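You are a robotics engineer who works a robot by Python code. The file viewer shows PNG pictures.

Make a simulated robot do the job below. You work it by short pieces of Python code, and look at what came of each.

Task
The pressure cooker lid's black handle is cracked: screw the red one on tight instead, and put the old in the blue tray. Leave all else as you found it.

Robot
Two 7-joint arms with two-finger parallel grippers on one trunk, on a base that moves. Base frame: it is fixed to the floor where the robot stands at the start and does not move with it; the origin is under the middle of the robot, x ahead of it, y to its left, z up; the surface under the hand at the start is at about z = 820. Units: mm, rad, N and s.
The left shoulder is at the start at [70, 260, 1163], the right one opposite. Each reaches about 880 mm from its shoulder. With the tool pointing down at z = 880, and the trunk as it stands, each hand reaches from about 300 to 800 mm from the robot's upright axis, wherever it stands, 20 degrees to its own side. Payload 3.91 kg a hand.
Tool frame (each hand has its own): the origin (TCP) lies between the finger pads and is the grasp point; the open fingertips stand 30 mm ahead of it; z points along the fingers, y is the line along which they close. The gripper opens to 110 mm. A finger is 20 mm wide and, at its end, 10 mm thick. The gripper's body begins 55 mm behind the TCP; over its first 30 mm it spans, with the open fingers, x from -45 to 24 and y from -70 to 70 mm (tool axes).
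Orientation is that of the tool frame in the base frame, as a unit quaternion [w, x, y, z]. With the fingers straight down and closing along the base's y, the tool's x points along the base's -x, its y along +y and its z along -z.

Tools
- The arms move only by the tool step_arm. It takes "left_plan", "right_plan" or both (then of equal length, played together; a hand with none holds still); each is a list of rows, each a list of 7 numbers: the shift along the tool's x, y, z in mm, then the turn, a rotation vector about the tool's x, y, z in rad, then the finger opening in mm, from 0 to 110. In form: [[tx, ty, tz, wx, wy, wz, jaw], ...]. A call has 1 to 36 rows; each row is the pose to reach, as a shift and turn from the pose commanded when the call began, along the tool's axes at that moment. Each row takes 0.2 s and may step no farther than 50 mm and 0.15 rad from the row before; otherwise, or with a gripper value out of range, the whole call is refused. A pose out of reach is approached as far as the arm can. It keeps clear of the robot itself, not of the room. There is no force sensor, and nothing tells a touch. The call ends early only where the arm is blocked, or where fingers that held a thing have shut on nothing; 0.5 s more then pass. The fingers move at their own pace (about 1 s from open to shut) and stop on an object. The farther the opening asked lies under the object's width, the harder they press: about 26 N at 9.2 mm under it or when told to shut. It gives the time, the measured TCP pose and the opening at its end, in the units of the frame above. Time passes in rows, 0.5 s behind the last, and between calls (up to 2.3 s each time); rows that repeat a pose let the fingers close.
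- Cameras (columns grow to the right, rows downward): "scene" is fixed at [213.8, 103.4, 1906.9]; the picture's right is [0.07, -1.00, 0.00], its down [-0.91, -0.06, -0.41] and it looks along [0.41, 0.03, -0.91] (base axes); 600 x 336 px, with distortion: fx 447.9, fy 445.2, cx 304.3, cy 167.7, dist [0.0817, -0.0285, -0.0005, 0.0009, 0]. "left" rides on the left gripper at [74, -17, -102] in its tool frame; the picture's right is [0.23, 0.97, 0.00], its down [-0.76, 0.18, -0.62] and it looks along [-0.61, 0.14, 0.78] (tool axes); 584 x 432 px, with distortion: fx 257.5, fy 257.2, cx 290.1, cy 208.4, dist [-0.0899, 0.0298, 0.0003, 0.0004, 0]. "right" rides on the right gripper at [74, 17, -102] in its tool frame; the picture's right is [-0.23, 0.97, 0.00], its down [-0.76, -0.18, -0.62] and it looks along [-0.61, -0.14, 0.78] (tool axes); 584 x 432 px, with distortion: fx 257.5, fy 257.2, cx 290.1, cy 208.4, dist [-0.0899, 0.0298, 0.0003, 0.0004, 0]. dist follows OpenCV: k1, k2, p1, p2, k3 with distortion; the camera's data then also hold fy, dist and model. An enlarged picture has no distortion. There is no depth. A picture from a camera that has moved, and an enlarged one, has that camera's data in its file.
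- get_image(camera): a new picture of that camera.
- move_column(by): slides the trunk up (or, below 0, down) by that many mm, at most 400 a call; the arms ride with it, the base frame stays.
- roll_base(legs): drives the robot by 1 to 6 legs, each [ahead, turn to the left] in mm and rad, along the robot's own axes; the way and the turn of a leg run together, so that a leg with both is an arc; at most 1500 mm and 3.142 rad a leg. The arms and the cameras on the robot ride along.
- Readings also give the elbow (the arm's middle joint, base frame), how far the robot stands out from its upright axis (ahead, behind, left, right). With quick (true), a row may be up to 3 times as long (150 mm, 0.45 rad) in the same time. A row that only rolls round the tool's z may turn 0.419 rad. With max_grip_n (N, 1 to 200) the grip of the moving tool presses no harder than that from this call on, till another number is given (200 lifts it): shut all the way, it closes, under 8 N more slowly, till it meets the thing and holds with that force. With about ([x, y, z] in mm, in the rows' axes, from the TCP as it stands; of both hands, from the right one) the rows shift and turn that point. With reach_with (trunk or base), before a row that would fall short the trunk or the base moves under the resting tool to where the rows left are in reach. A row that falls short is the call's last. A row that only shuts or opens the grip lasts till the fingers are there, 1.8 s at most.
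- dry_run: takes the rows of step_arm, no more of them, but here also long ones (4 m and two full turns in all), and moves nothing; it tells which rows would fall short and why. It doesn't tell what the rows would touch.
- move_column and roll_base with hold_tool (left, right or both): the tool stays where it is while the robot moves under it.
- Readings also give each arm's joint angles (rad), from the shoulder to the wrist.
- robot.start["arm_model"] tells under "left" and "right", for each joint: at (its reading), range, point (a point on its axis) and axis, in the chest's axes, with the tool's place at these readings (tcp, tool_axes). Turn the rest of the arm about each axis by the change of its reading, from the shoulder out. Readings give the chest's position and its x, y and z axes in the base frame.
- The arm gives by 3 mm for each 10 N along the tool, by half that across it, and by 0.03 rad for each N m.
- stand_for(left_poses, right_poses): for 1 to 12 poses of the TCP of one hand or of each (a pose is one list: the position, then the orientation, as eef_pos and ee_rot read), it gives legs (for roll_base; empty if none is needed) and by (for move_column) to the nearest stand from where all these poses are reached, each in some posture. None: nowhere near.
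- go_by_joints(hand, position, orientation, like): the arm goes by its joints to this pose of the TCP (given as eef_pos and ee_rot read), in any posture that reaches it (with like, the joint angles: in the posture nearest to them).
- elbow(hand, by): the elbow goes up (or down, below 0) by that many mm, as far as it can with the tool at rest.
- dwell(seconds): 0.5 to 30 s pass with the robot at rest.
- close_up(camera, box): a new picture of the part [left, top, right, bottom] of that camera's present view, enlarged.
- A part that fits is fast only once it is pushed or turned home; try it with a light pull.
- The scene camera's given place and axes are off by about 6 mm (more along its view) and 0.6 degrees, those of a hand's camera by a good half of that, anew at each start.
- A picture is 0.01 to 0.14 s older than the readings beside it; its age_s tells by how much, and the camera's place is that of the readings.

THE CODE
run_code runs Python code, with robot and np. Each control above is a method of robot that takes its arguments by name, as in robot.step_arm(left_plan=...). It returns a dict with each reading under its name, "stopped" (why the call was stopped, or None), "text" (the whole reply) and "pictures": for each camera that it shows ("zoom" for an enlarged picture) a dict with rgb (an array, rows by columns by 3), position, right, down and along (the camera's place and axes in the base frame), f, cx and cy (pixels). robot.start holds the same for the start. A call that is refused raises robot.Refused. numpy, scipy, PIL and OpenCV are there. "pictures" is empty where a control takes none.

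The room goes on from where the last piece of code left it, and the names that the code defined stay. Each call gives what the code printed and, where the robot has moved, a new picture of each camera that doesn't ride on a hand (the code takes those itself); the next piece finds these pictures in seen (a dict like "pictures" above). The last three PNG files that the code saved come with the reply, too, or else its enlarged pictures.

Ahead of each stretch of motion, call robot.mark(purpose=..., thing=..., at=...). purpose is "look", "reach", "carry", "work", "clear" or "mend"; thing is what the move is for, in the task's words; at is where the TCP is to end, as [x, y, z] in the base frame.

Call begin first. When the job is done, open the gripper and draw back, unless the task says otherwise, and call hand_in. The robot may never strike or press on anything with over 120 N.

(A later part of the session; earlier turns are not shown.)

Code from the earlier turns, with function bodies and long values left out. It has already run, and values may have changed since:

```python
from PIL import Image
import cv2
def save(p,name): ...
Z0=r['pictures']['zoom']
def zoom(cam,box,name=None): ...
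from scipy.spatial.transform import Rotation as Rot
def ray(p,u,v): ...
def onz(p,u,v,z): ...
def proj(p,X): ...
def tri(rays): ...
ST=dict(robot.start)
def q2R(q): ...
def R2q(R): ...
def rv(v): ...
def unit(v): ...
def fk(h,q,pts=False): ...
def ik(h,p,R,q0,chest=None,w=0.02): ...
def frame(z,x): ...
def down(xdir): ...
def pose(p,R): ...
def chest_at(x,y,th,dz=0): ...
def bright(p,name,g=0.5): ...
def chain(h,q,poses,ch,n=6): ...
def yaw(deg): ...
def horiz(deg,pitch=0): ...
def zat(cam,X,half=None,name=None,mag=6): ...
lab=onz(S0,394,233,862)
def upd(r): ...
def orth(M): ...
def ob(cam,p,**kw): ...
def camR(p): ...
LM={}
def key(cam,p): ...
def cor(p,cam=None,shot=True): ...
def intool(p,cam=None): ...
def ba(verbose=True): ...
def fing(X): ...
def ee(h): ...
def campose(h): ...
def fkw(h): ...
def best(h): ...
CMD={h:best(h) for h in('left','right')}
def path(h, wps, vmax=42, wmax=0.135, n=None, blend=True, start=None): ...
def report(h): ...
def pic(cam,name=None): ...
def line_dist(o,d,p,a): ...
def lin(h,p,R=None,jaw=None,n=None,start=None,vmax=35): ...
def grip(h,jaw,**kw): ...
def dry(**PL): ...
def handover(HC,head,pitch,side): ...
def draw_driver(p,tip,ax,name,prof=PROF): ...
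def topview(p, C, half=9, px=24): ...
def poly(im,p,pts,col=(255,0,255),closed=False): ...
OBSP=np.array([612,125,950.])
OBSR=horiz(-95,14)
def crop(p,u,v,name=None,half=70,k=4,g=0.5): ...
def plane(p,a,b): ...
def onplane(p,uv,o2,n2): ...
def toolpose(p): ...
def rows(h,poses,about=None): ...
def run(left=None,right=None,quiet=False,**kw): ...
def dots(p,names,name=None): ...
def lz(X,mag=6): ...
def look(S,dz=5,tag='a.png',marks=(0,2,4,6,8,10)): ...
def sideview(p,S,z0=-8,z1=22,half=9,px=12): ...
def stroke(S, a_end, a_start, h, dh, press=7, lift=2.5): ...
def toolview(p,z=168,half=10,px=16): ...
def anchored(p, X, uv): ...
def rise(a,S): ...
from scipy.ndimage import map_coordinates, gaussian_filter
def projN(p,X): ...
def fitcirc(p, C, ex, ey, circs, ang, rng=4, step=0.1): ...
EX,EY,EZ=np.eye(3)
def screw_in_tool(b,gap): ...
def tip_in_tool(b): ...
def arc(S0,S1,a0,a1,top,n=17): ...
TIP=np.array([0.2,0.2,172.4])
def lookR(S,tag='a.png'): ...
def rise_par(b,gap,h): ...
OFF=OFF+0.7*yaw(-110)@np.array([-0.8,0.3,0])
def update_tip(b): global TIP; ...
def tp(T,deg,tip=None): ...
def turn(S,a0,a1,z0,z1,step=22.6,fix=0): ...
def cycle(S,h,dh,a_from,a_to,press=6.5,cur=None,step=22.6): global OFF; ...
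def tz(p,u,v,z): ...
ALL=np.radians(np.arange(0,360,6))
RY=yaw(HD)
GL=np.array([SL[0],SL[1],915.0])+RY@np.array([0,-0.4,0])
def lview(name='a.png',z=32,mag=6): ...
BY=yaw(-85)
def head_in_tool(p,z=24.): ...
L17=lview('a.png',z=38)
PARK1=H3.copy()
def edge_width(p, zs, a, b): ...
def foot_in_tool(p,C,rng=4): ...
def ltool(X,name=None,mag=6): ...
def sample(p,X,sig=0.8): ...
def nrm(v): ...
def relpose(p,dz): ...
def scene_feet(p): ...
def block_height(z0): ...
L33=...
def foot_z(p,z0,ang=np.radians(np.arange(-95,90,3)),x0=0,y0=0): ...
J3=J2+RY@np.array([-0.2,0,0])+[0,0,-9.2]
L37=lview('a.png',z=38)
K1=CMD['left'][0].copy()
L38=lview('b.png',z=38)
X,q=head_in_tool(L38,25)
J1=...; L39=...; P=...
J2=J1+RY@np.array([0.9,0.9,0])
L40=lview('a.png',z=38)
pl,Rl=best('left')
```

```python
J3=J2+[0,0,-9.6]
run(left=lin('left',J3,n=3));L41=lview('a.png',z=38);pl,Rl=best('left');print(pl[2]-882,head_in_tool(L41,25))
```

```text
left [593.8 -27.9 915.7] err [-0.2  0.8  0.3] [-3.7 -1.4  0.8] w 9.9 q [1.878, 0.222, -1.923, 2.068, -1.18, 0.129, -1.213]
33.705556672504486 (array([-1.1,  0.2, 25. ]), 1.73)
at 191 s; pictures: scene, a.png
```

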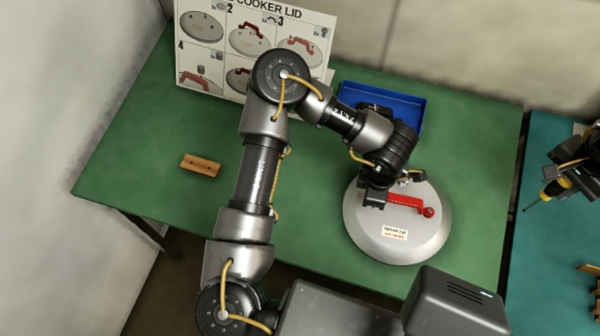

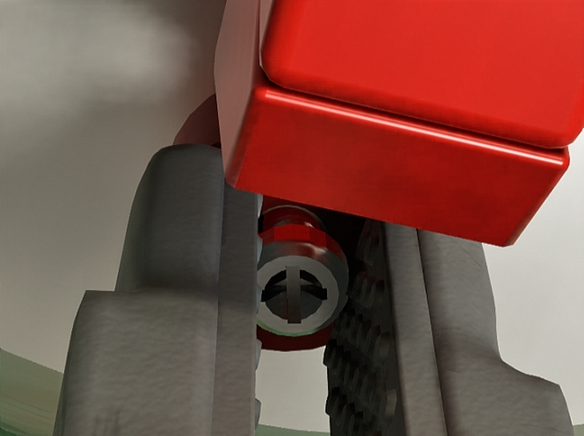

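```python
robot.mark(purpose='clear',thing='screw for the red handle',at=OBSP.tolist())
grip('left',24,max_grip_n=200);L42=lview('a.png',z=38);pl,Rl=best('left');X,q=head_in_tool(L42,24);print(X,q,pl+Rl@X)
PLf=[(p,R,50. if i>1 else 24.) for i,(p,R,j) in enumerate(path('left',[(J3+[0,0,30],RY,24),([605,50,985],horiz(-97,50),50),(OBSP,OBSR,50)],n=14))]
update_tip(zat('right',CMD['right'][0]+CMD['right'][1]@TIP));print(TIP,OFF)
SL=LM['sL'].copy();SR=LM['sR'].copy();SL[2]=SR[2]=886.1
PRt=[CMD['right']+(0.,)]*6+path('right',[tp([578,-230,958],140),tp(SL+[0,-3,72],170),tp(SL+[0,0,9],174)],n=14)
print([tuple((p+R@TIP).round(0)[1:].astype(int).tolist()) for p,R,j in PRt]);print(dry(left=PLf,right=PRt))
```

```text
left [594.  -28.4 915.5] err [-0.   0.4  0.1] [-4.  -2.5  0.8] w 24.0 q [1.878, 0.22, -1.923, 2.066, -1.18, 0.127, -1.213]
[-1.   0.3 24. ] 2.05 [593.931 -27.465 891.53 ]
[ -1.244  -1.017 172.4  ] [0.727 0.341 0.558]
[(-372, 913), (-372, 913), (-372, 913), (-372, 913), (-372, 913), (-372, 913), (-356, 918), (-326, 927), (-297, 937), (-265, 947), (-235, 955), (-205, 959), (-171, 959), (-140, 959), (-109, 959), (-78, 959), (-46, 957), (-30, 941), (-27, 912), (-27, 896)]
every row is in reach
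at 191 s; pictures: scene, a.png
```

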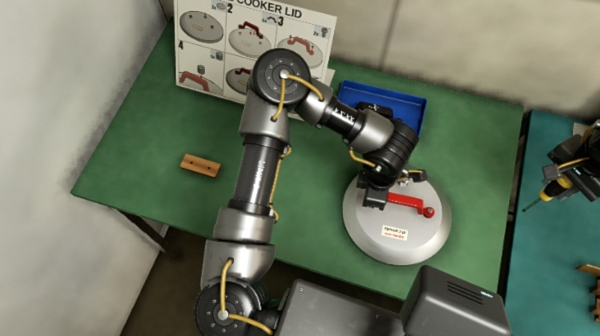

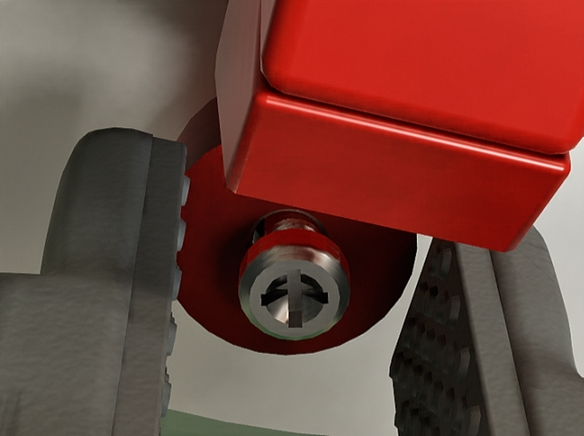

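```python
robot.mark(purpose='reach',thing='left screw of the red handle',at=PRt[-1][0].tolist())
run(left=PLf,right=PRt)
L43=zat('left',SL+[0,0,10],name='b.png');b=lookR(SL+[0,0,5.2]);update_tip(b);print(TIP,screw_in_tool(b,4));crop(L43,292,225,'c.png',half=70,k=4,g=.6)
```

```text
left [612.4 126.6 949.4] err [ 0.4  1.6 -0.6] [-5.2 -2.3  1.3] w 49.7 q [1.304, 1.36, -1.817, 2.145, -0.087, 0.522, -2.108]
right [ 594.2  -22.3 1067. ] err [ 0.3  3.3 -1.1] [-4.   2.1 -3.4] w 28.7 q [2.346, -0.272, -1.998, 1.58, -0.885, 0.735, -2.915]
[ -1.256  -0.968 172.4  ] (array([ -1.156,  -4.968, 176.4  ]), 2.28)
at 196 s; pictures: scene, b.png, a.png, c.png
```

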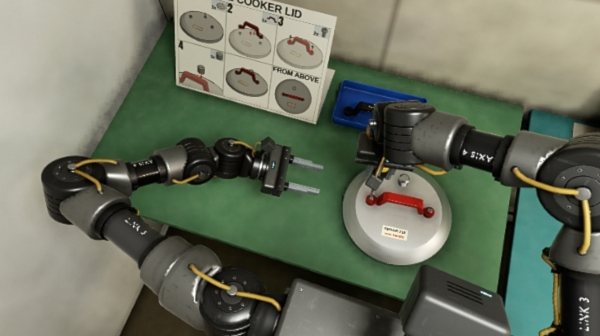

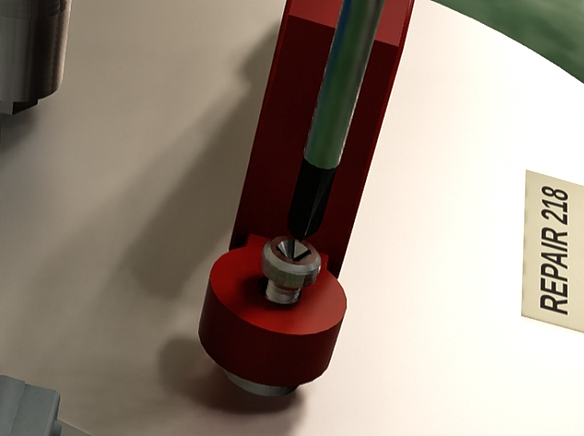

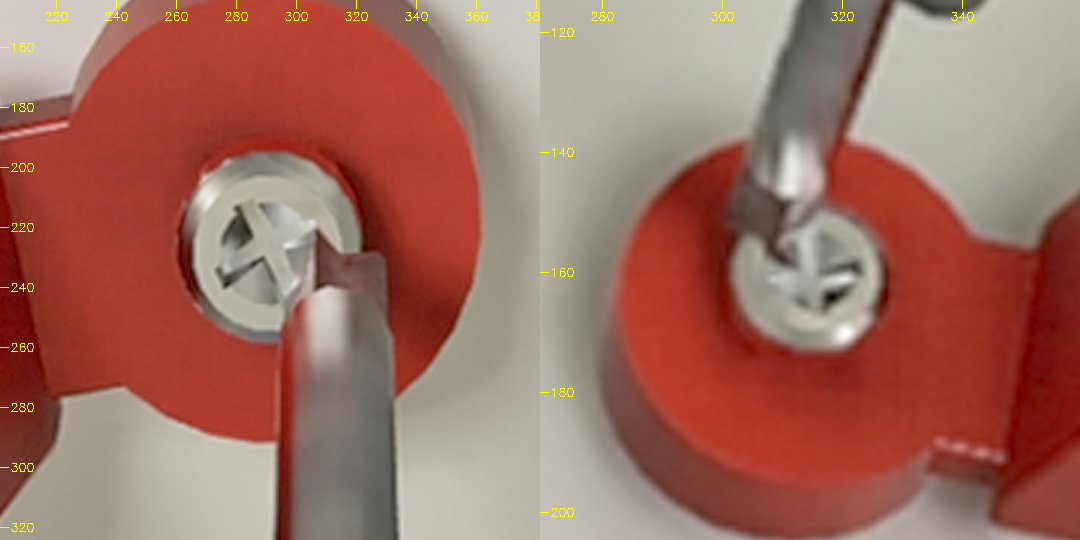

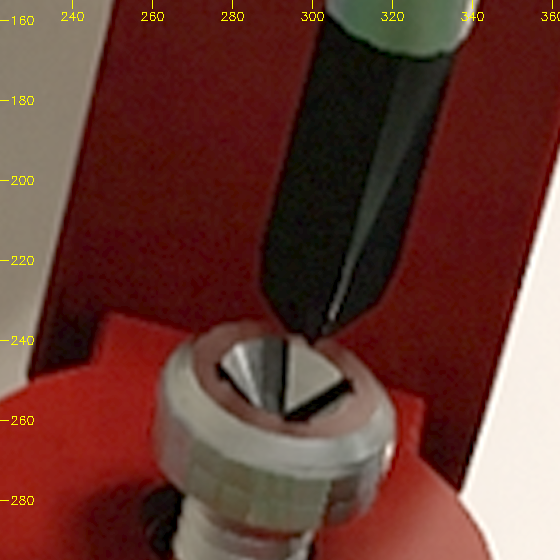

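```python
def screw_in_tool(b,gap,rng=4):
    return fitcirc(intool(b),TIP+[0,0,gap],EX,EY,[(4.4,np.zeros(3)),(5.35,EZ*1.0)],np.radians(np.arange(-105,135,6)),rng=rng)
X,q=screw_in_tool(b,4,6);e=X-TIP;e[2]=0;print(e)
OFF=OFF+0.9*yaw(174)@e
run(right=[tp(SL+[0,0,7],174)])
b=lookR(SL+[0,0,5.2]);update_tip(b);X,q=screw_in_tool(b,2);print(TIP,X-TIP,q,OFF)
ob('left',L43,l1=(521,315),l2=(526,170));ba(False)
LFIX={k:cor(L43)[k] for k in('position','right','down','along')};a=lz(SL+[0,0,5]);crop(a,292,225,'c.png',half=90,k=3,g=.6)
```

```text
[ 0.1 -4.1  0. ]
right [ 593.6  -26.8 1066.3] err [0.2 2.5 0.2] [-3.3  2.  -4.2] w 28.7 q [2.344, -0.262, -2.0, 1.593, -0.883, 0.728, -2.915]
[ -1.244  -1.017 172.4  ] [0.4 0.4 2. ] 2.28 [ 0.252 -3.319  0.558]
rms px 0.89 []
at 196 s; pictures: scene, a.png, c.png
```

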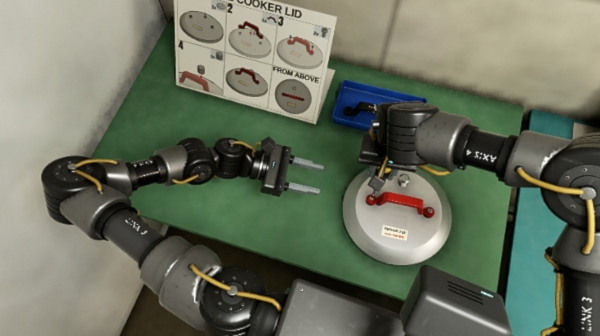

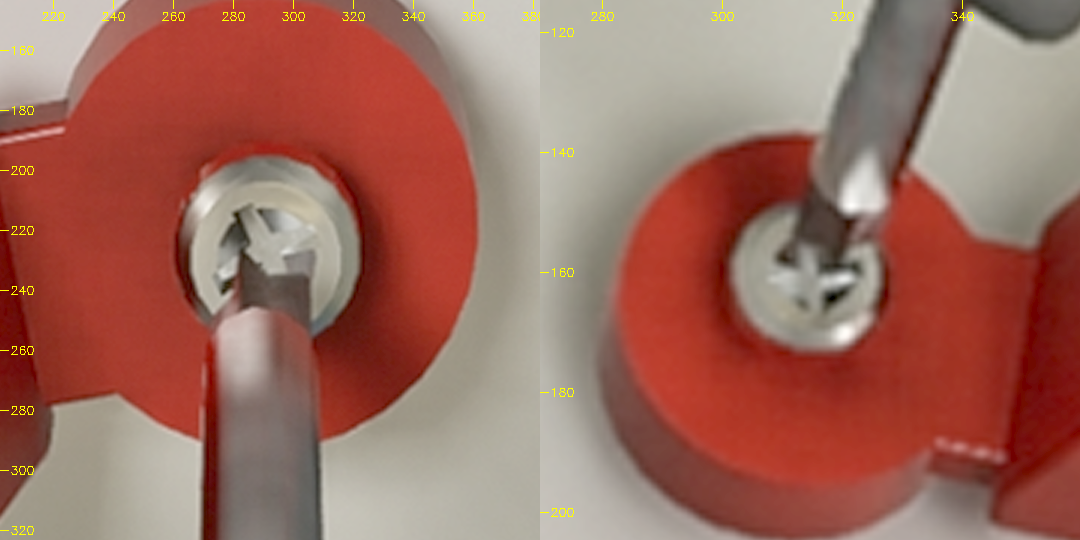

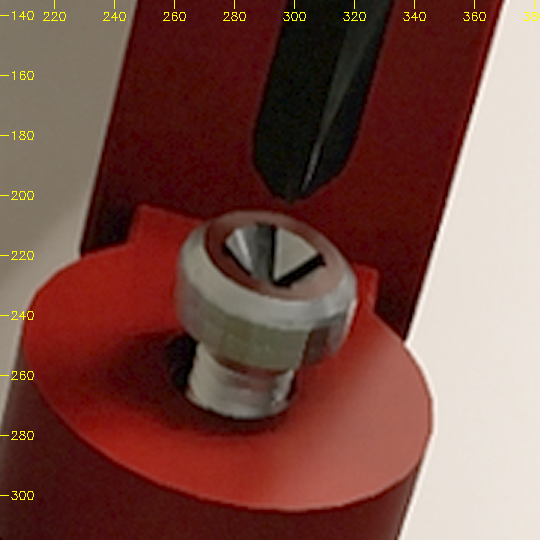

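```python
ref2=sideview(a,SL);T0=int((22-5.2+1.6)*12);TPL2=ref2[T0:T0+int(4.2*12),int(5*12):int(14*12)]
refw2=sideview(a,SL,z0=-24,z1=6,half=18);FTPL2=refw2[int((6+8.5)*12):int((6+22)*12),2*12:34*12]
def rise2(a,S=SL):
    m=cv2.matchTemplate(sideview(a,S),TPL2,cv2.TM_CCOEFF_NORMED);_,v,_,(x,y)=cv2.minMaxLoc(m);hz=5.2+(T0-y)/12;hx=x/12-5
    m=cv2.matchTemplate(sideview(a,S,z0=-24,z1=6,half=18),FTPL2,cv2.TM_CCOEFF_NORMED);_,v2,_,(x,y)=cv2.minMaxLoc(m);fz=(int((6+8.5)*12)-y)/12;fx=x/12-2
    return round(hz-fz,2),round(hx-fx,2),round(v,2),'foot',round(fx,2),round(fz,2),round(v2,2)
def drive(S,h,dh,a0,a1,press,neutral,step=22.6,fix=1):
    P=[tp(S+[0,0,h-1.5],a0),tp(S+[0,0,h-press],a0)];T=turn(S,a0,a1,h-press,h+dh-press,step=step,fix=fix)
    d=(np.array(neutral)-OFF)*[1,1,0];P+=[(p+d*min(1,(i+1)/6),R,j) for i,(p,R,j) in enumerate(T)]
    try: run(right=P,about=TIP.tolist(),quiet=True)
    except robot.Refused: print('(q)',end='');run(right=P,about=TIP.tolist(),quiet=True,quick=True)
    return status(S,h+dh)
def status(S,h):
    b=lookR(S+[0,0,h],'a.png');update_tip(b);X,q=screw_in_tool(b,-3);p,R=best('right');tz_=(p+R@TIP)[2]-S[2]
    print('in',(X-TIP)[:2].round(1),q,'tipz',round(tz_,1),'TIP',TIP[:2].round(1),'rise',rise_par(b,-3,h)[0],'rot err',(Rot.from_matrix(R@CMD['right'][1].T).as_rotvec()*1000).round(0),'w',ST['right_width'],'j7',ST['right_joint angles'][6])
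    if S is SL: a=lz(SL+[0,0,5]);crop(a,292,245,'c.png',half=90,k=3,g=.6);print('   side',rise2(a))
    return np.linalg.norm((X-TIP)[:2])
NL=np.array([0.2,-0.8,0.56])
OFF=OFF+0.7*yaw(174)@np.array([.4,.4,0])
robot.mark(purpose='work',thing='left screw of the red handle',at=tp(SL+[0,0,-3],-126)[0].tolist())
drive(SL,5.2,-0.8,174,-126,5.8,NL,step=19)
```

```text
in [-0.3  0. ] 2.06 tipz 0.5 TIP [-0.9 -1.1] rise 3.64 rot err [-7. -1. -4.] w 28.7 j7 2.183
   side (4.37, -0.0, 0.95, 'foot', 0.08, 0.0, 1.0)
at 201 s; pictures: scene, a.png, c.png
```

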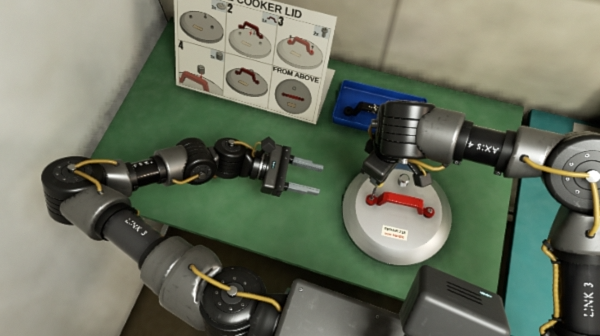

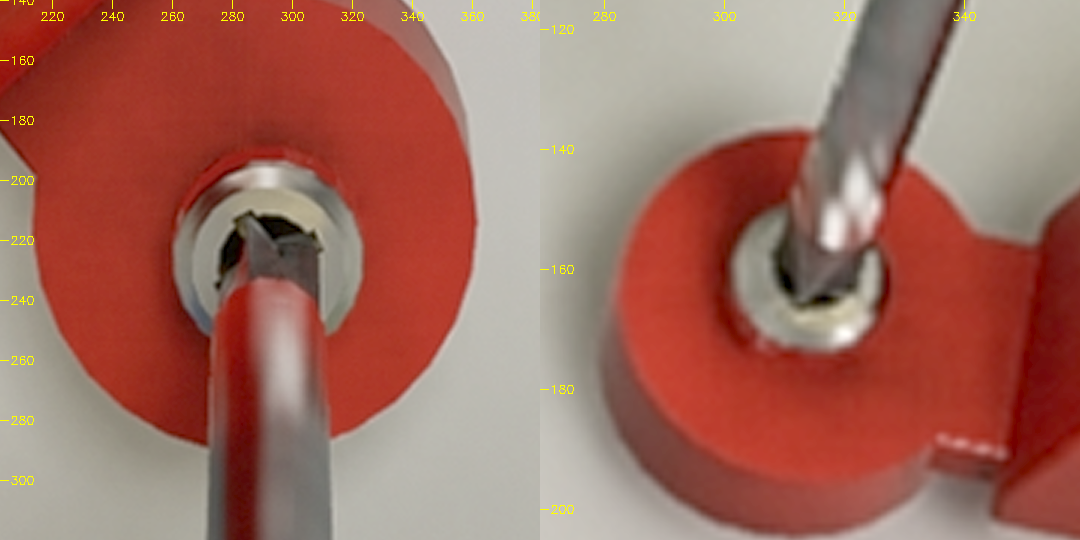

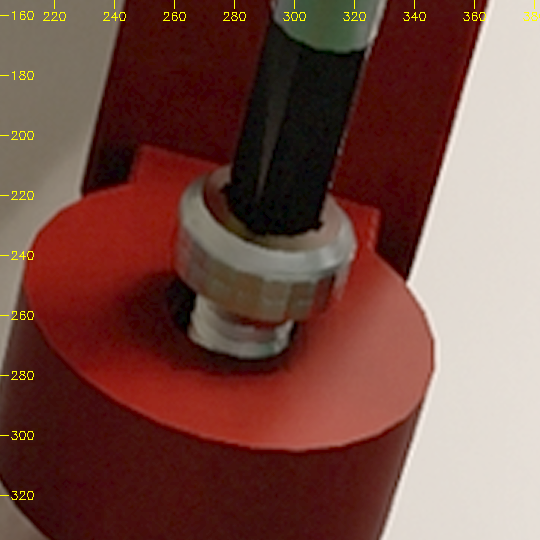

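```python
OFF=NL+[0,-0.5,0]
def back(S,h,cur,a0):
    global OFF
    run(right=[tp(S+[0,0,h+2],cur)]+turn(S,cur,a0,h+2,h+2),about=TIP.tolist(),quiet=True)
    b=lookR(S+[0,0,h],'b.png');update_tip(b);X,q=screw_in_tool(b,2.3);e=X-TIP;e[2]=0;ew=yaw(a0)@e
    print('aim',ew[:2].round(1),q,end=' | ')
    if np.linalg.norm(ew)>3 or q<1.6: raise RuntimeError('check aim')
    OFF=OFF+0.7*ew
h=4.37
for i in range(3):
    back(SL,h,-126,144);e=drive(SL,h,-0.75,144,-126,6.3,NL);h2=rise2(lz(SL+[0,0,5]))[0];d=h-h2;h=h2
    if e>1.2 or d<0.45: break
```

```text
aim [-0.7 -0.8] 2.09 | in [-0.3  0. ] 2.08 tipz -0.5 TIP [-0.7 -1. ] rise 2.99 rot err [ 2. -3. -4.] w 28.7 j7 2.187
   side (3.53, -0.0, 0.94, 'foot', -0.42, 0.08, 1.0)
aim [-0.6 -0.5] 2.1 | in [-0.3  0. ] 2.05 tipz -1.5 TIP [-0.6 -1. ] rise 2.02 rot err [-4. -6.  1.] w 28.7 j7 2.19
   side (2.78, 0.0, 0.92, 'foot', -0.08, 0.17, 1.0)
aim [-0.2 -0.4] 2.09 | in [-0.4  0. ] 2.11 tipz -2.0 TIP [-0.5 -0.9] rise 1.4 rot err [-2.  1. -5.] w 28.7 j7 2.173
   side (2.12, -0.0, 0.91, 'foot', 0.08, 0.33, 1.0)
at 220 s; pictures: scene, b.png, a.png, c.png
```

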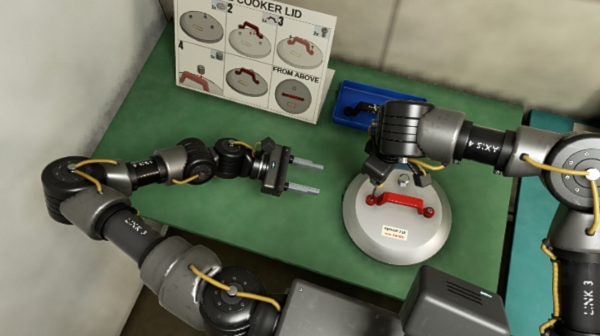

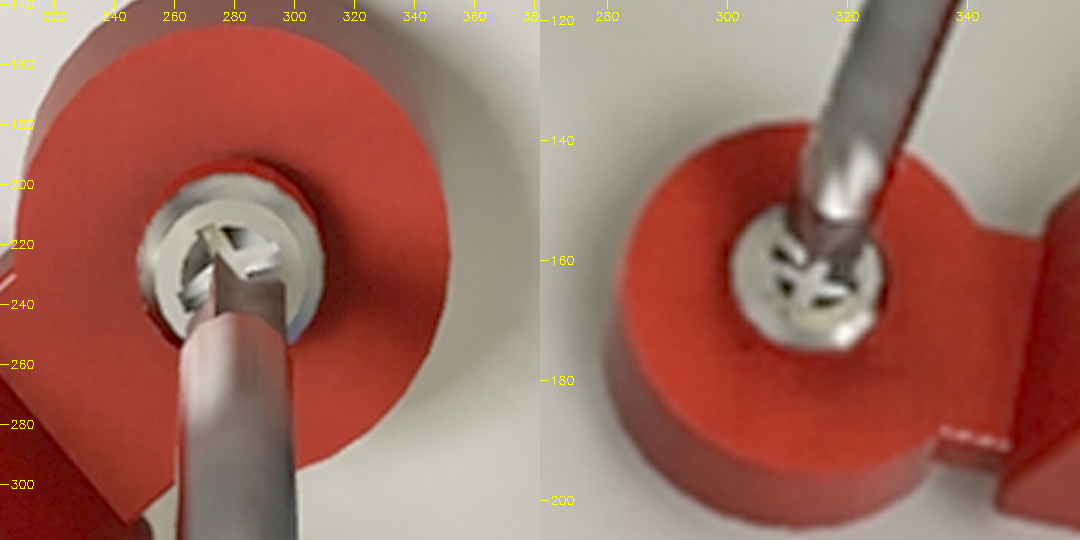

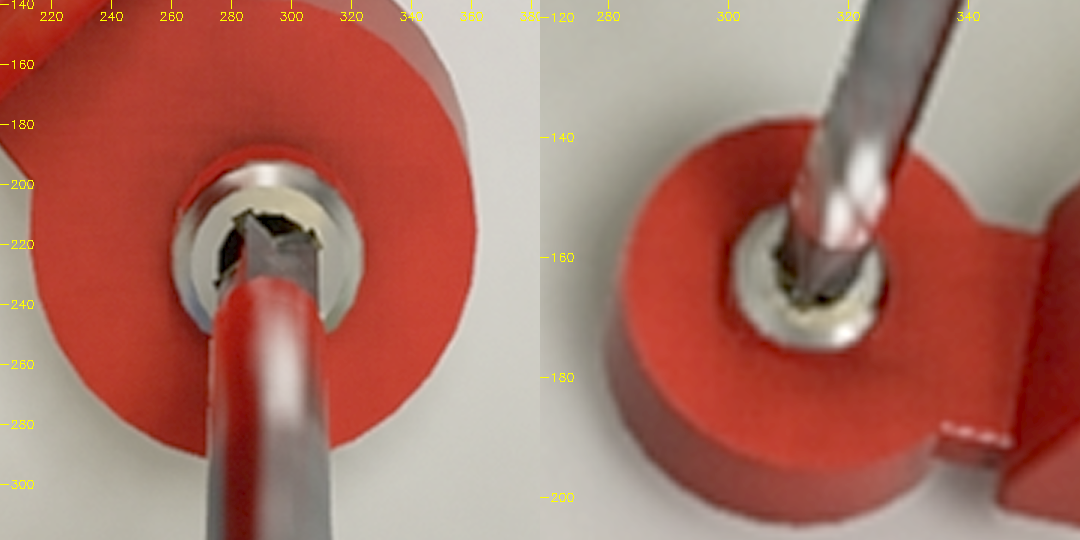

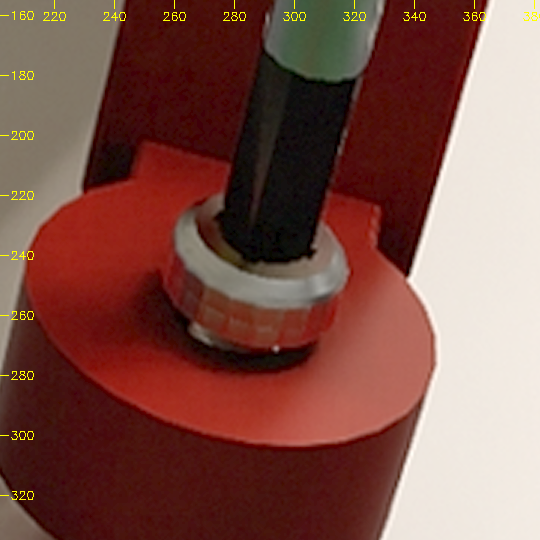

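```python
NL=np.array([-0.3,-1.3,0.56])
for i in range(2):
    back(SL,h,-126,144);e=drive(SL,h,-0.75,144,-126,6.3,NL);h2=rise2(lz(SL+[0,0,5]))[0];d=h-h2;h=h2
    if e>1.2 or d<0.45: break
OFFL=OFF.copy();hL_=h;print(OFFL)
```

```text
aim [0.5 0. ] 2.16 | in [-0.4 -0.1] 2.13 tipz -2.9 TIP [-0.5 -0.8] rise 2.09 rot err [-3. -8. -3.] w 28.7 j7 2.199
   side (1.37, -0.5, 0.89, 'foot', 0.42, 0.17, 1.0)
aim [0.2 0.1] 2.23 | in [-0.4  0. ] 2.12 tipz -3.3 TIP [-0.3 -0.9] rise 1.51 rot err [-2. -2. -4.] w 28.7 j7 2.187
   side (0.53, -0.67, 0.88, 'foot', 0.5, 0.25, 1.0)
[-0.371 -2.443  0.56 ]
at 233 s; pictures: scene, b.png, a.png, c.png
```

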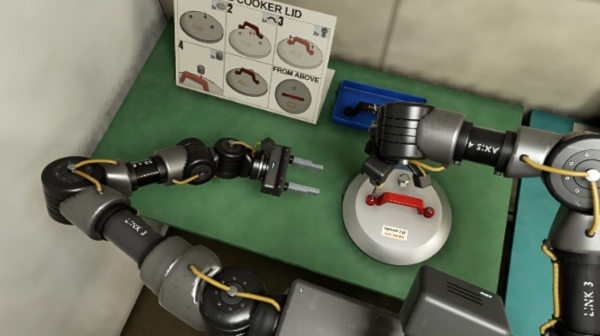

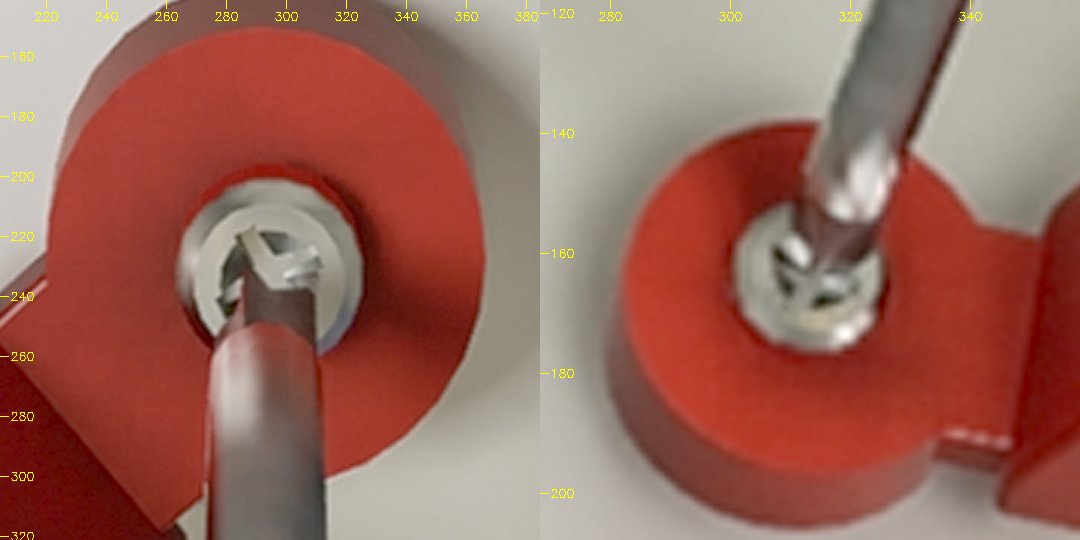

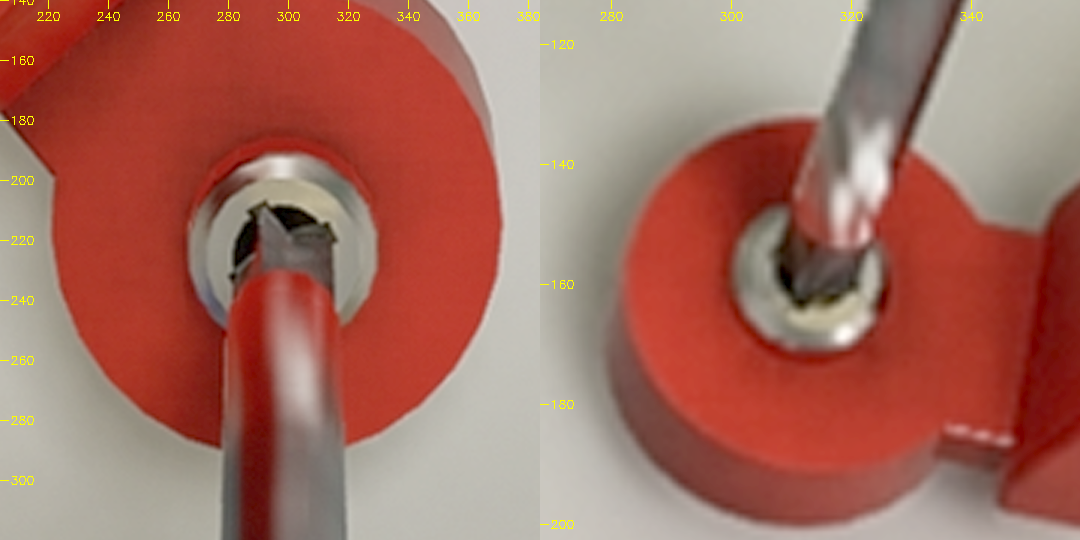

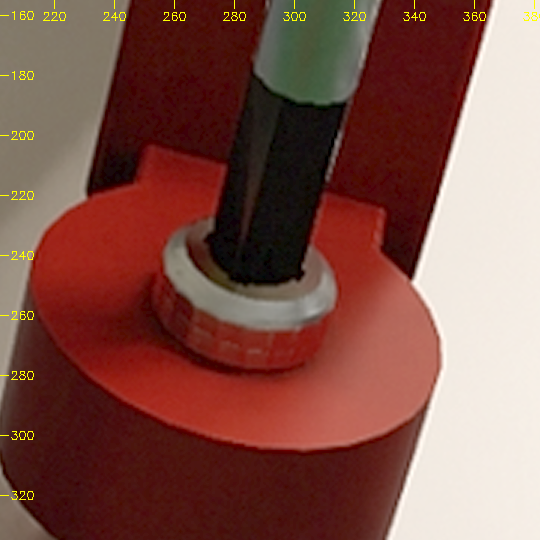

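```python
P0=[tp(SL+[0,0,4],-126)]
OFF=np.array([0.2,-1.0,0.56]);NR=OFF.copy()
PRt=P0+arc(SL+[0,0,4],SR+[0,0,8.5],-126,172,953,n=16)
t=dry(right=PRt);print(t)
if t.startswith('every'):
    robot.mark(purpose='reach',thing='right screw of the red handle',at=PRt[-1][0].tolist())
    run(right=PRt,about=TIP.tolist(),quick=True)
    b=lookR(SR+[0,0,5.2]);update_tip(b);X,q=screw_in_tool(b,3.5,6);print(TIP,X-TIP,q)
```

```text
every row is in reach
right [ 573.4 -165.6 1066.8] err [ 0.3  0.  -0.8] [-0.1  0.8 -1. ] w 28.7 q [2.491, -0.007, -2.283, 1.929, -0.607, 0.649, -2.911]
[ -0.148  -0.961 172.4  ] [-0.2 -0.2  3.5] 2.55
at 237 s; pictures: scene, a.png
```

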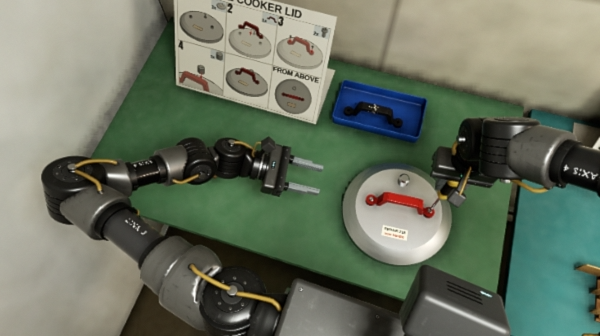

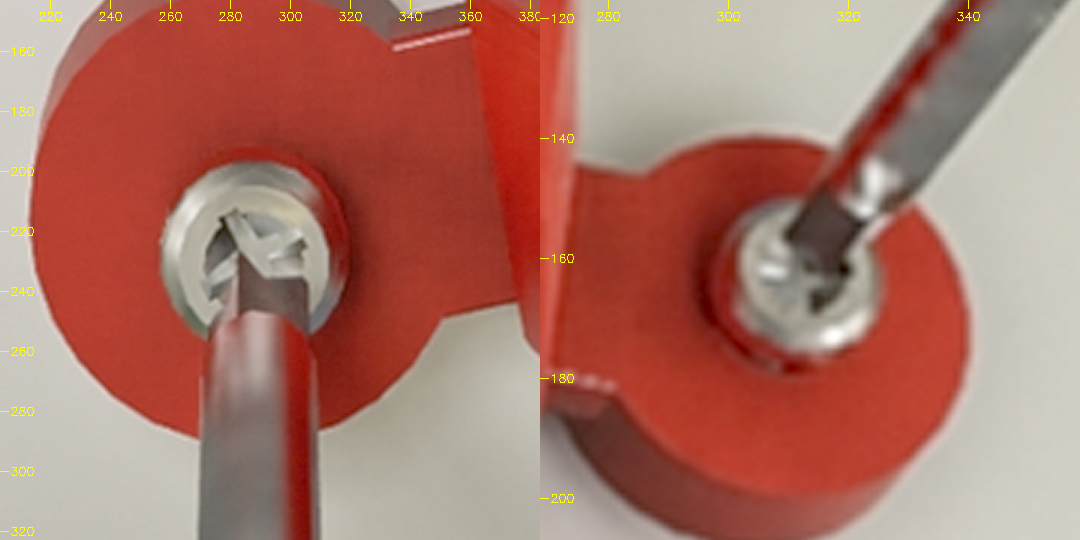

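```python
def rise_scene(S,p=None):
    p=cor(p or zat('scene',S),'scene');g=gaussian_filter(np.sqrt(p['rgb'].astype(float)),(0.6,0.6,0));ang=np.radians(np.arange(20,270,5));U=np.c_[np.cos(ang),np.sin(ang),0*ang];hs=np.arange(-3,8,0.05);sc=[]
    for h in hs:
        v=[]
        for rr in(5.0,5.7):
            x,y=projN(p,S+[0,0,h-1]+rr*U);v.append(map_coordinates(g[...,1],[y,x],order=1))
        sc.append(np.mean(v[0]-v[1]))
    return round(float(hs[np.argmax(sc)]),2)
print('scene rise: original',rise_scene(SR,Z0),'now',rise_scene(SR))
robot.mark(purpose='work',thing='right screw of the red handle',at=tp(SR+[0,0,-6],-126)[0].tolist())
e=drive(SR,5.2,-0.8,172,-126,5.8,NR,step=19);h=4.37;print('   scene',rise_scene(SR))
for i in range(2):
    if e>1.2: break
    back(SR,h,-126,144);e=drive(SR,h,-0.75,144,-126,6.3,NR);h-=0.75;print('   scene',rise_scene(SR))
```

```text
scene rise: original -0.25 now 5.3
in [-0.3  0.2] 2.08 tipz 0.5 TIP [-0.2 -1.1] rise 5.04 rot err [-7. -2. -8.] w 28.7 j7 2.152
   scene 4.1
aim [ 0.  -1.4] 2.07 | in [-0.4  0.1] 2.19 tipz -0.6 TIP [-0.2 -1. ] rise 4.3 rot err [-7. -0. -3.] w 28.7 j7 2.143
   scene 3.65
aim [-0.6 -0.3] 2.11 | in [-0.4  0.2] 2.11 tipz -1.0 TIP [-0.3 -1.1] rise 3.68 rot err [-2. -5. -5.] w 28.7 j7 2.152
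   scene 2.85
at 254 s; pictures: scene, b.png, a.png
```

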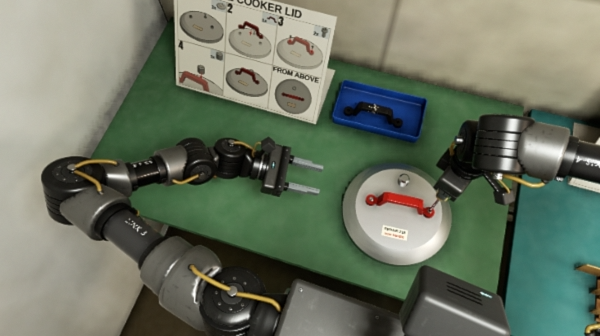

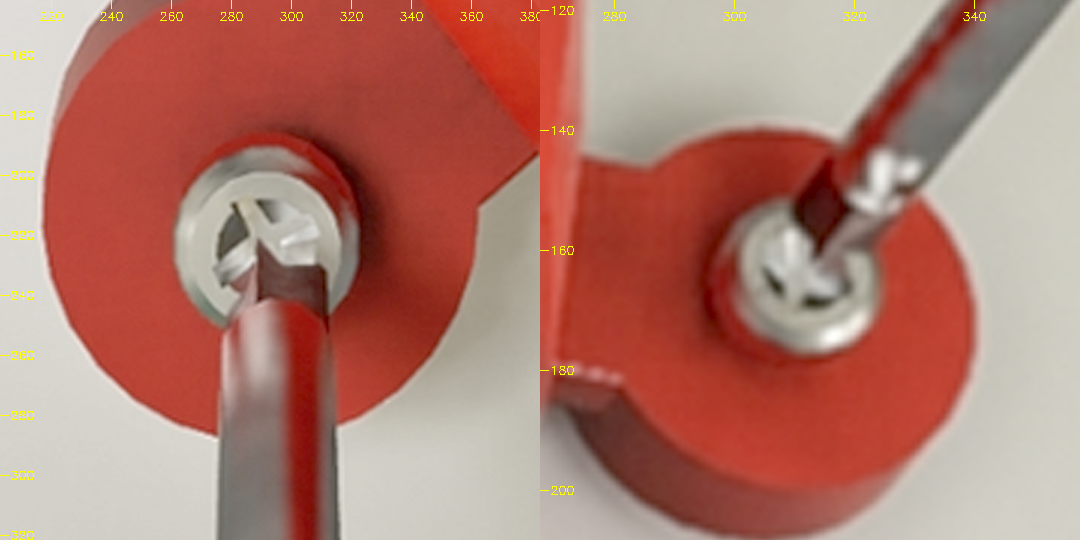

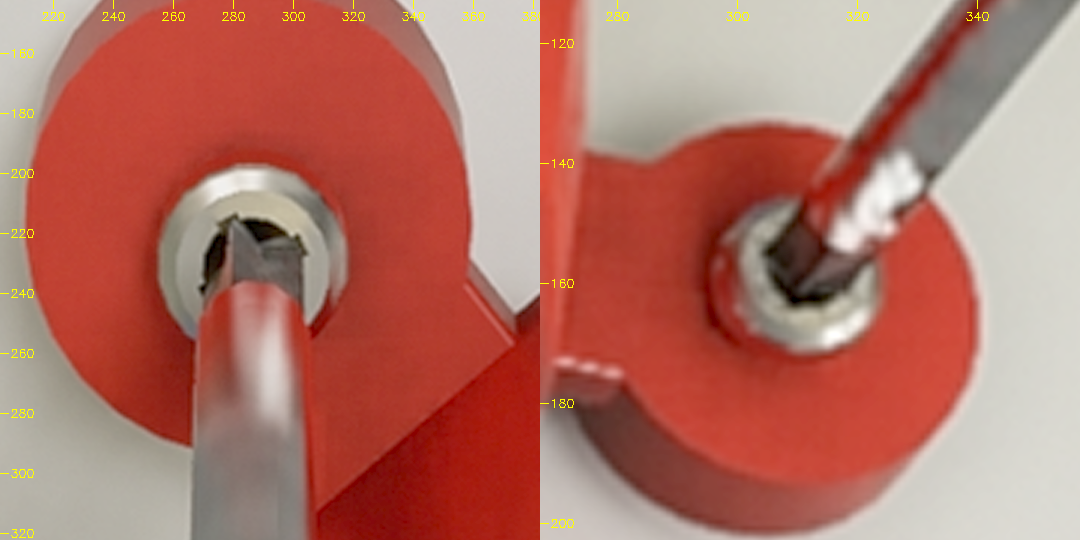

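```python
for i in range(3):
    if e>1.2: break
    back(SR,h,-126,144);e=drive(SR,h,-0.75,144,-126,6.3,NR);h-=0.75;print('   scene',rise_scene(SR))
print(h)
```

```text
aim [ 0.2 -1. ] 2.07 | in [-0.4  0.1] 2.11 tipz -1.9 TIP [-0.2 -1. ] rise 3.01 rot err [-4. -4. -1.] w 28.7 j7 2.149
   scene 1.9
aim [0.2 1.2] 2.38 | in [-0.4  0.1] 2.16 tipz -2.7 TIP [-0.2 -1.1] rise 2.43 rot err [-5. -4.  2.] w 28.7 j7 2.15
   scene 1.45
aim [-1.   0.2] 2.24 | in [-0.3  0.1] 2.16 tipz -3.7 TIP [-0.3 -1.1] rise 1.3 rot err [-6.  4.  1.] w 28.7 j7 2.143
   scene 0.25
0.6200000000000001
at 273 s; pictures: scene, b.png, a.png
```

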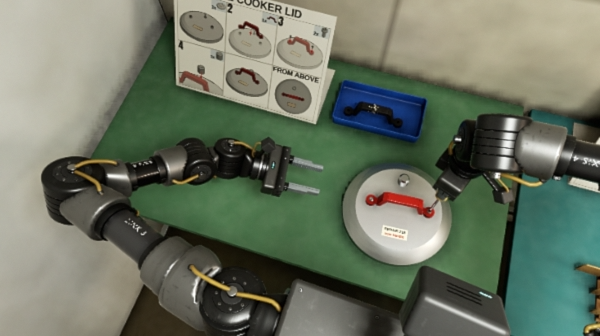

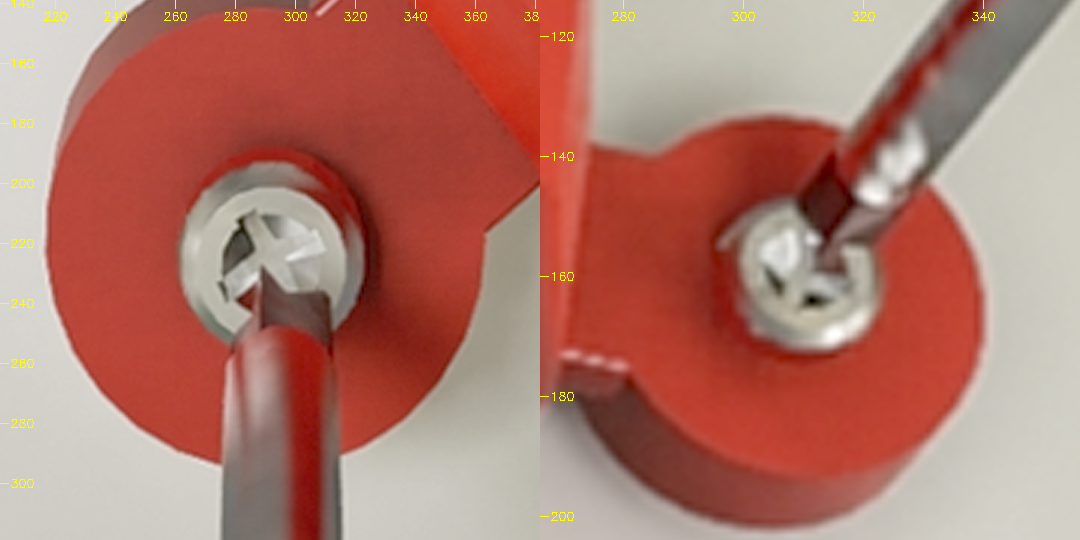

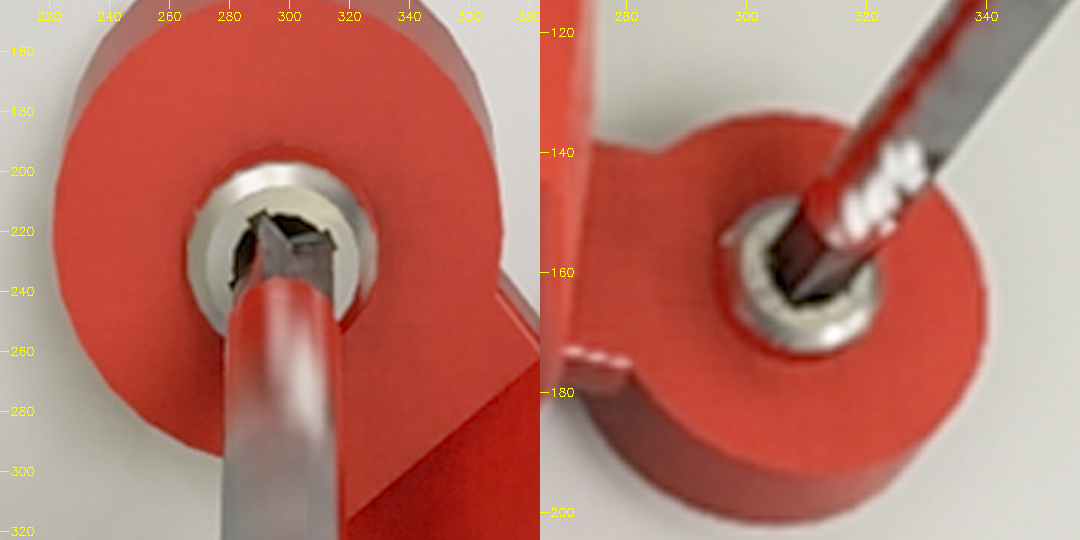

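```python
LIDREF=zat('scene',lab+[30,0,0])
def lid_shift():
    p=zat('scene',lab+[30,0,0]);out=[]
    for (u0,v0,u1,v1) in((225,185,385,285),(130,5,215,80)):
        m=cv2.matchTemplate(p['rgb'],LIDREF['rgb'][v0:v1,u0:u1],cv2.TM_CCOEFF_NORMED);_,v,_,(x,y)=cv2.minMaxLoc(m);out.append((round((x-u0)*.42,1),round((y-v0)*.42,1)))
    return out
FR=[]
def snap(S):
    b=zat('right',S);FR.append(toolview(b,half=7,px=20));Image.fromarray(np.hstack(FR[-4:])).save('b.png');print('   lid',lid_shift(),'q',ST['right_joint angles'])
back(SR,0.55,-126,144);drive(SR,0.55,-0.35,144,20,8.5,NR,step=18,fix=0);snap(SR)
def more(S,a0,a1,z,neutral,step=10):
    d=(np.array(neutral)-OFF)*[1,1,0];run(right=[(p+d,R,j) for p,R,j in turn(S,a0,a1,z,z,step=step)],about=TIP.tolist(),quiet=True);status(S,0);snap(S)
```

```text
aim [ 1.1 -1.4] 2.32 | in [-0.3 -0.1] 2.36 tipz -4.0 TIP [-0.2 -0.7] rise -0.53 rot err [-5.  4. -1.] w 28.7 j7 -0.34
   lid [(0.0, 0.0), (0.0, 0.0)] q [2.321, 0.072, -2.061, 1.911, -0.923, 0.576, -0.34]
at 278 s; pictures: scene, a.png, b.png
```

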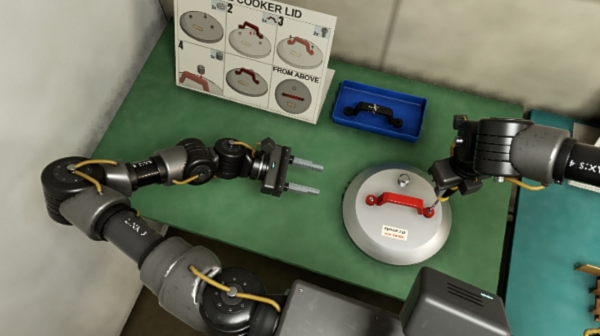

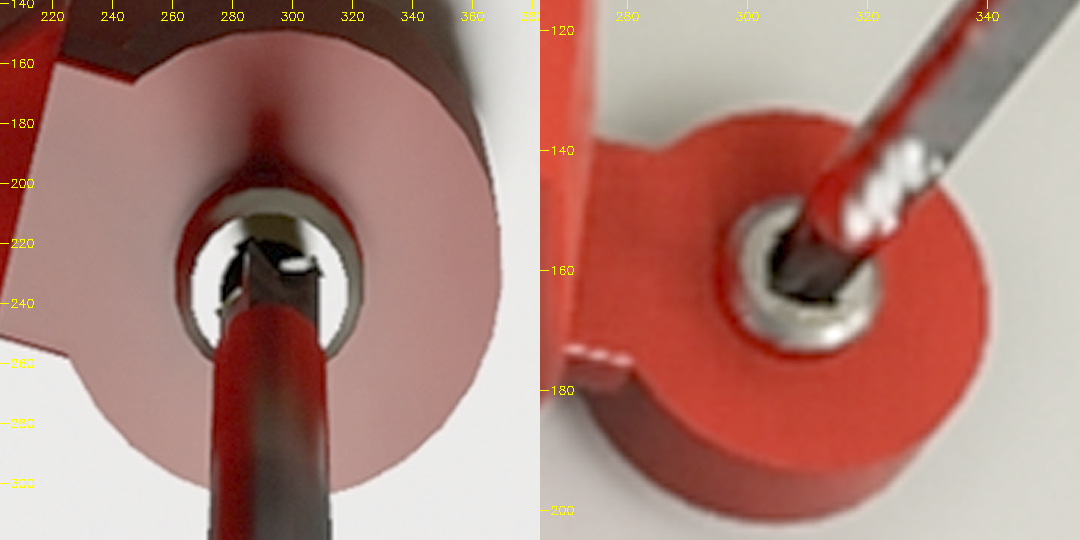

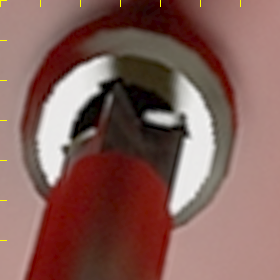

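```python
more(SR,20,-15,-9,NR,step=12)
```

```text
in [-0.2  0. ] 2.29 tipz -4.0 TIP [-0.4 -0.9] rise 0.55 rot err [-10.   5.   5.] w 28.7 j7 0.243
   lid [(0.0, 0.0), (0.0, 0.0)] q [2.274, 0.089, -1.99, 1.902, -1.019, 0.559, 0.243]
at 280 s; pictures: scene, a.png, b.png
```

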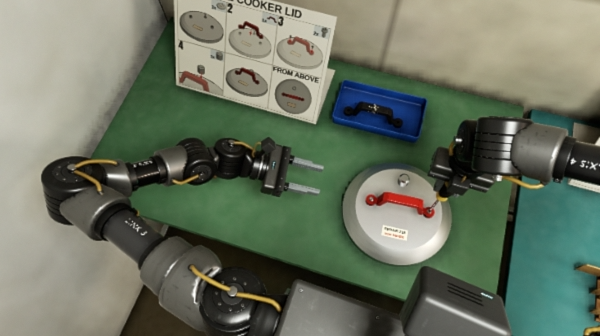

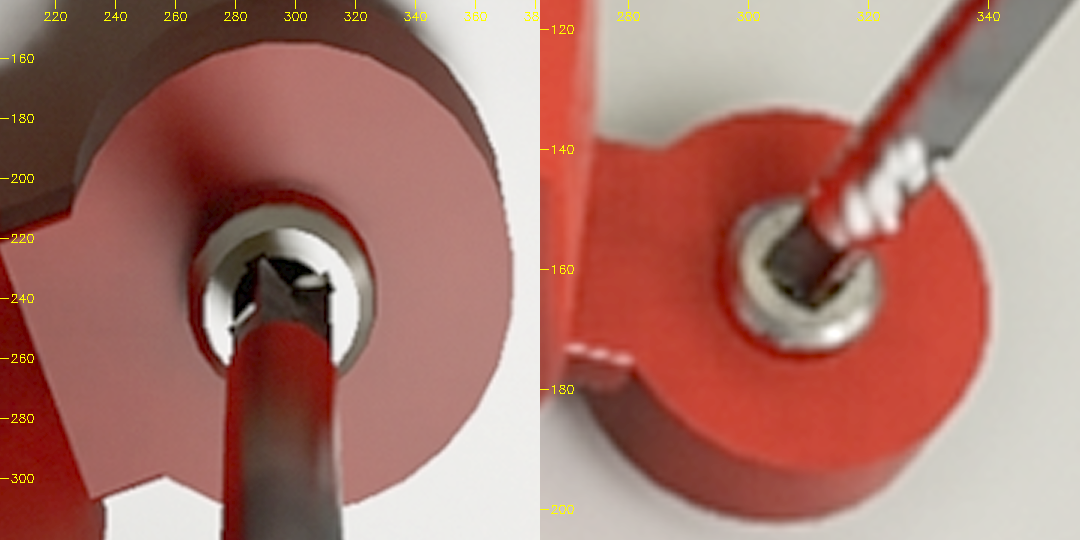

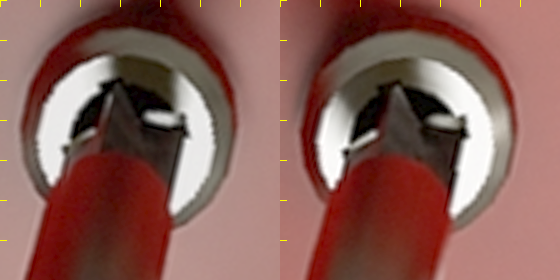

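```python
G1=zoom('right',[215,130,365,285])
more(SR,-15,-35,-9.5,NR,step=10)
G2=zoom('right',[215,130,365,285]);Image.fromarray(np.hstack([G1['rgb'],G2['rgb']])).save('c.png')
```

```text
in [-0.3 -0.1] 2.28 tipz -4.2 TIP [-0.3 -0.7] rise 1.02 rot err [ 0. -0. 15.] w 28.7 j7 0.579
   lid [(0.0, 0.0), (0.0, 0.0)] q [2.264, 0.105, -1.97, 1.909, -1.035, 0.548, 0.579]
at 280 s; pictures: scene, a.png, b.png, c.png
```

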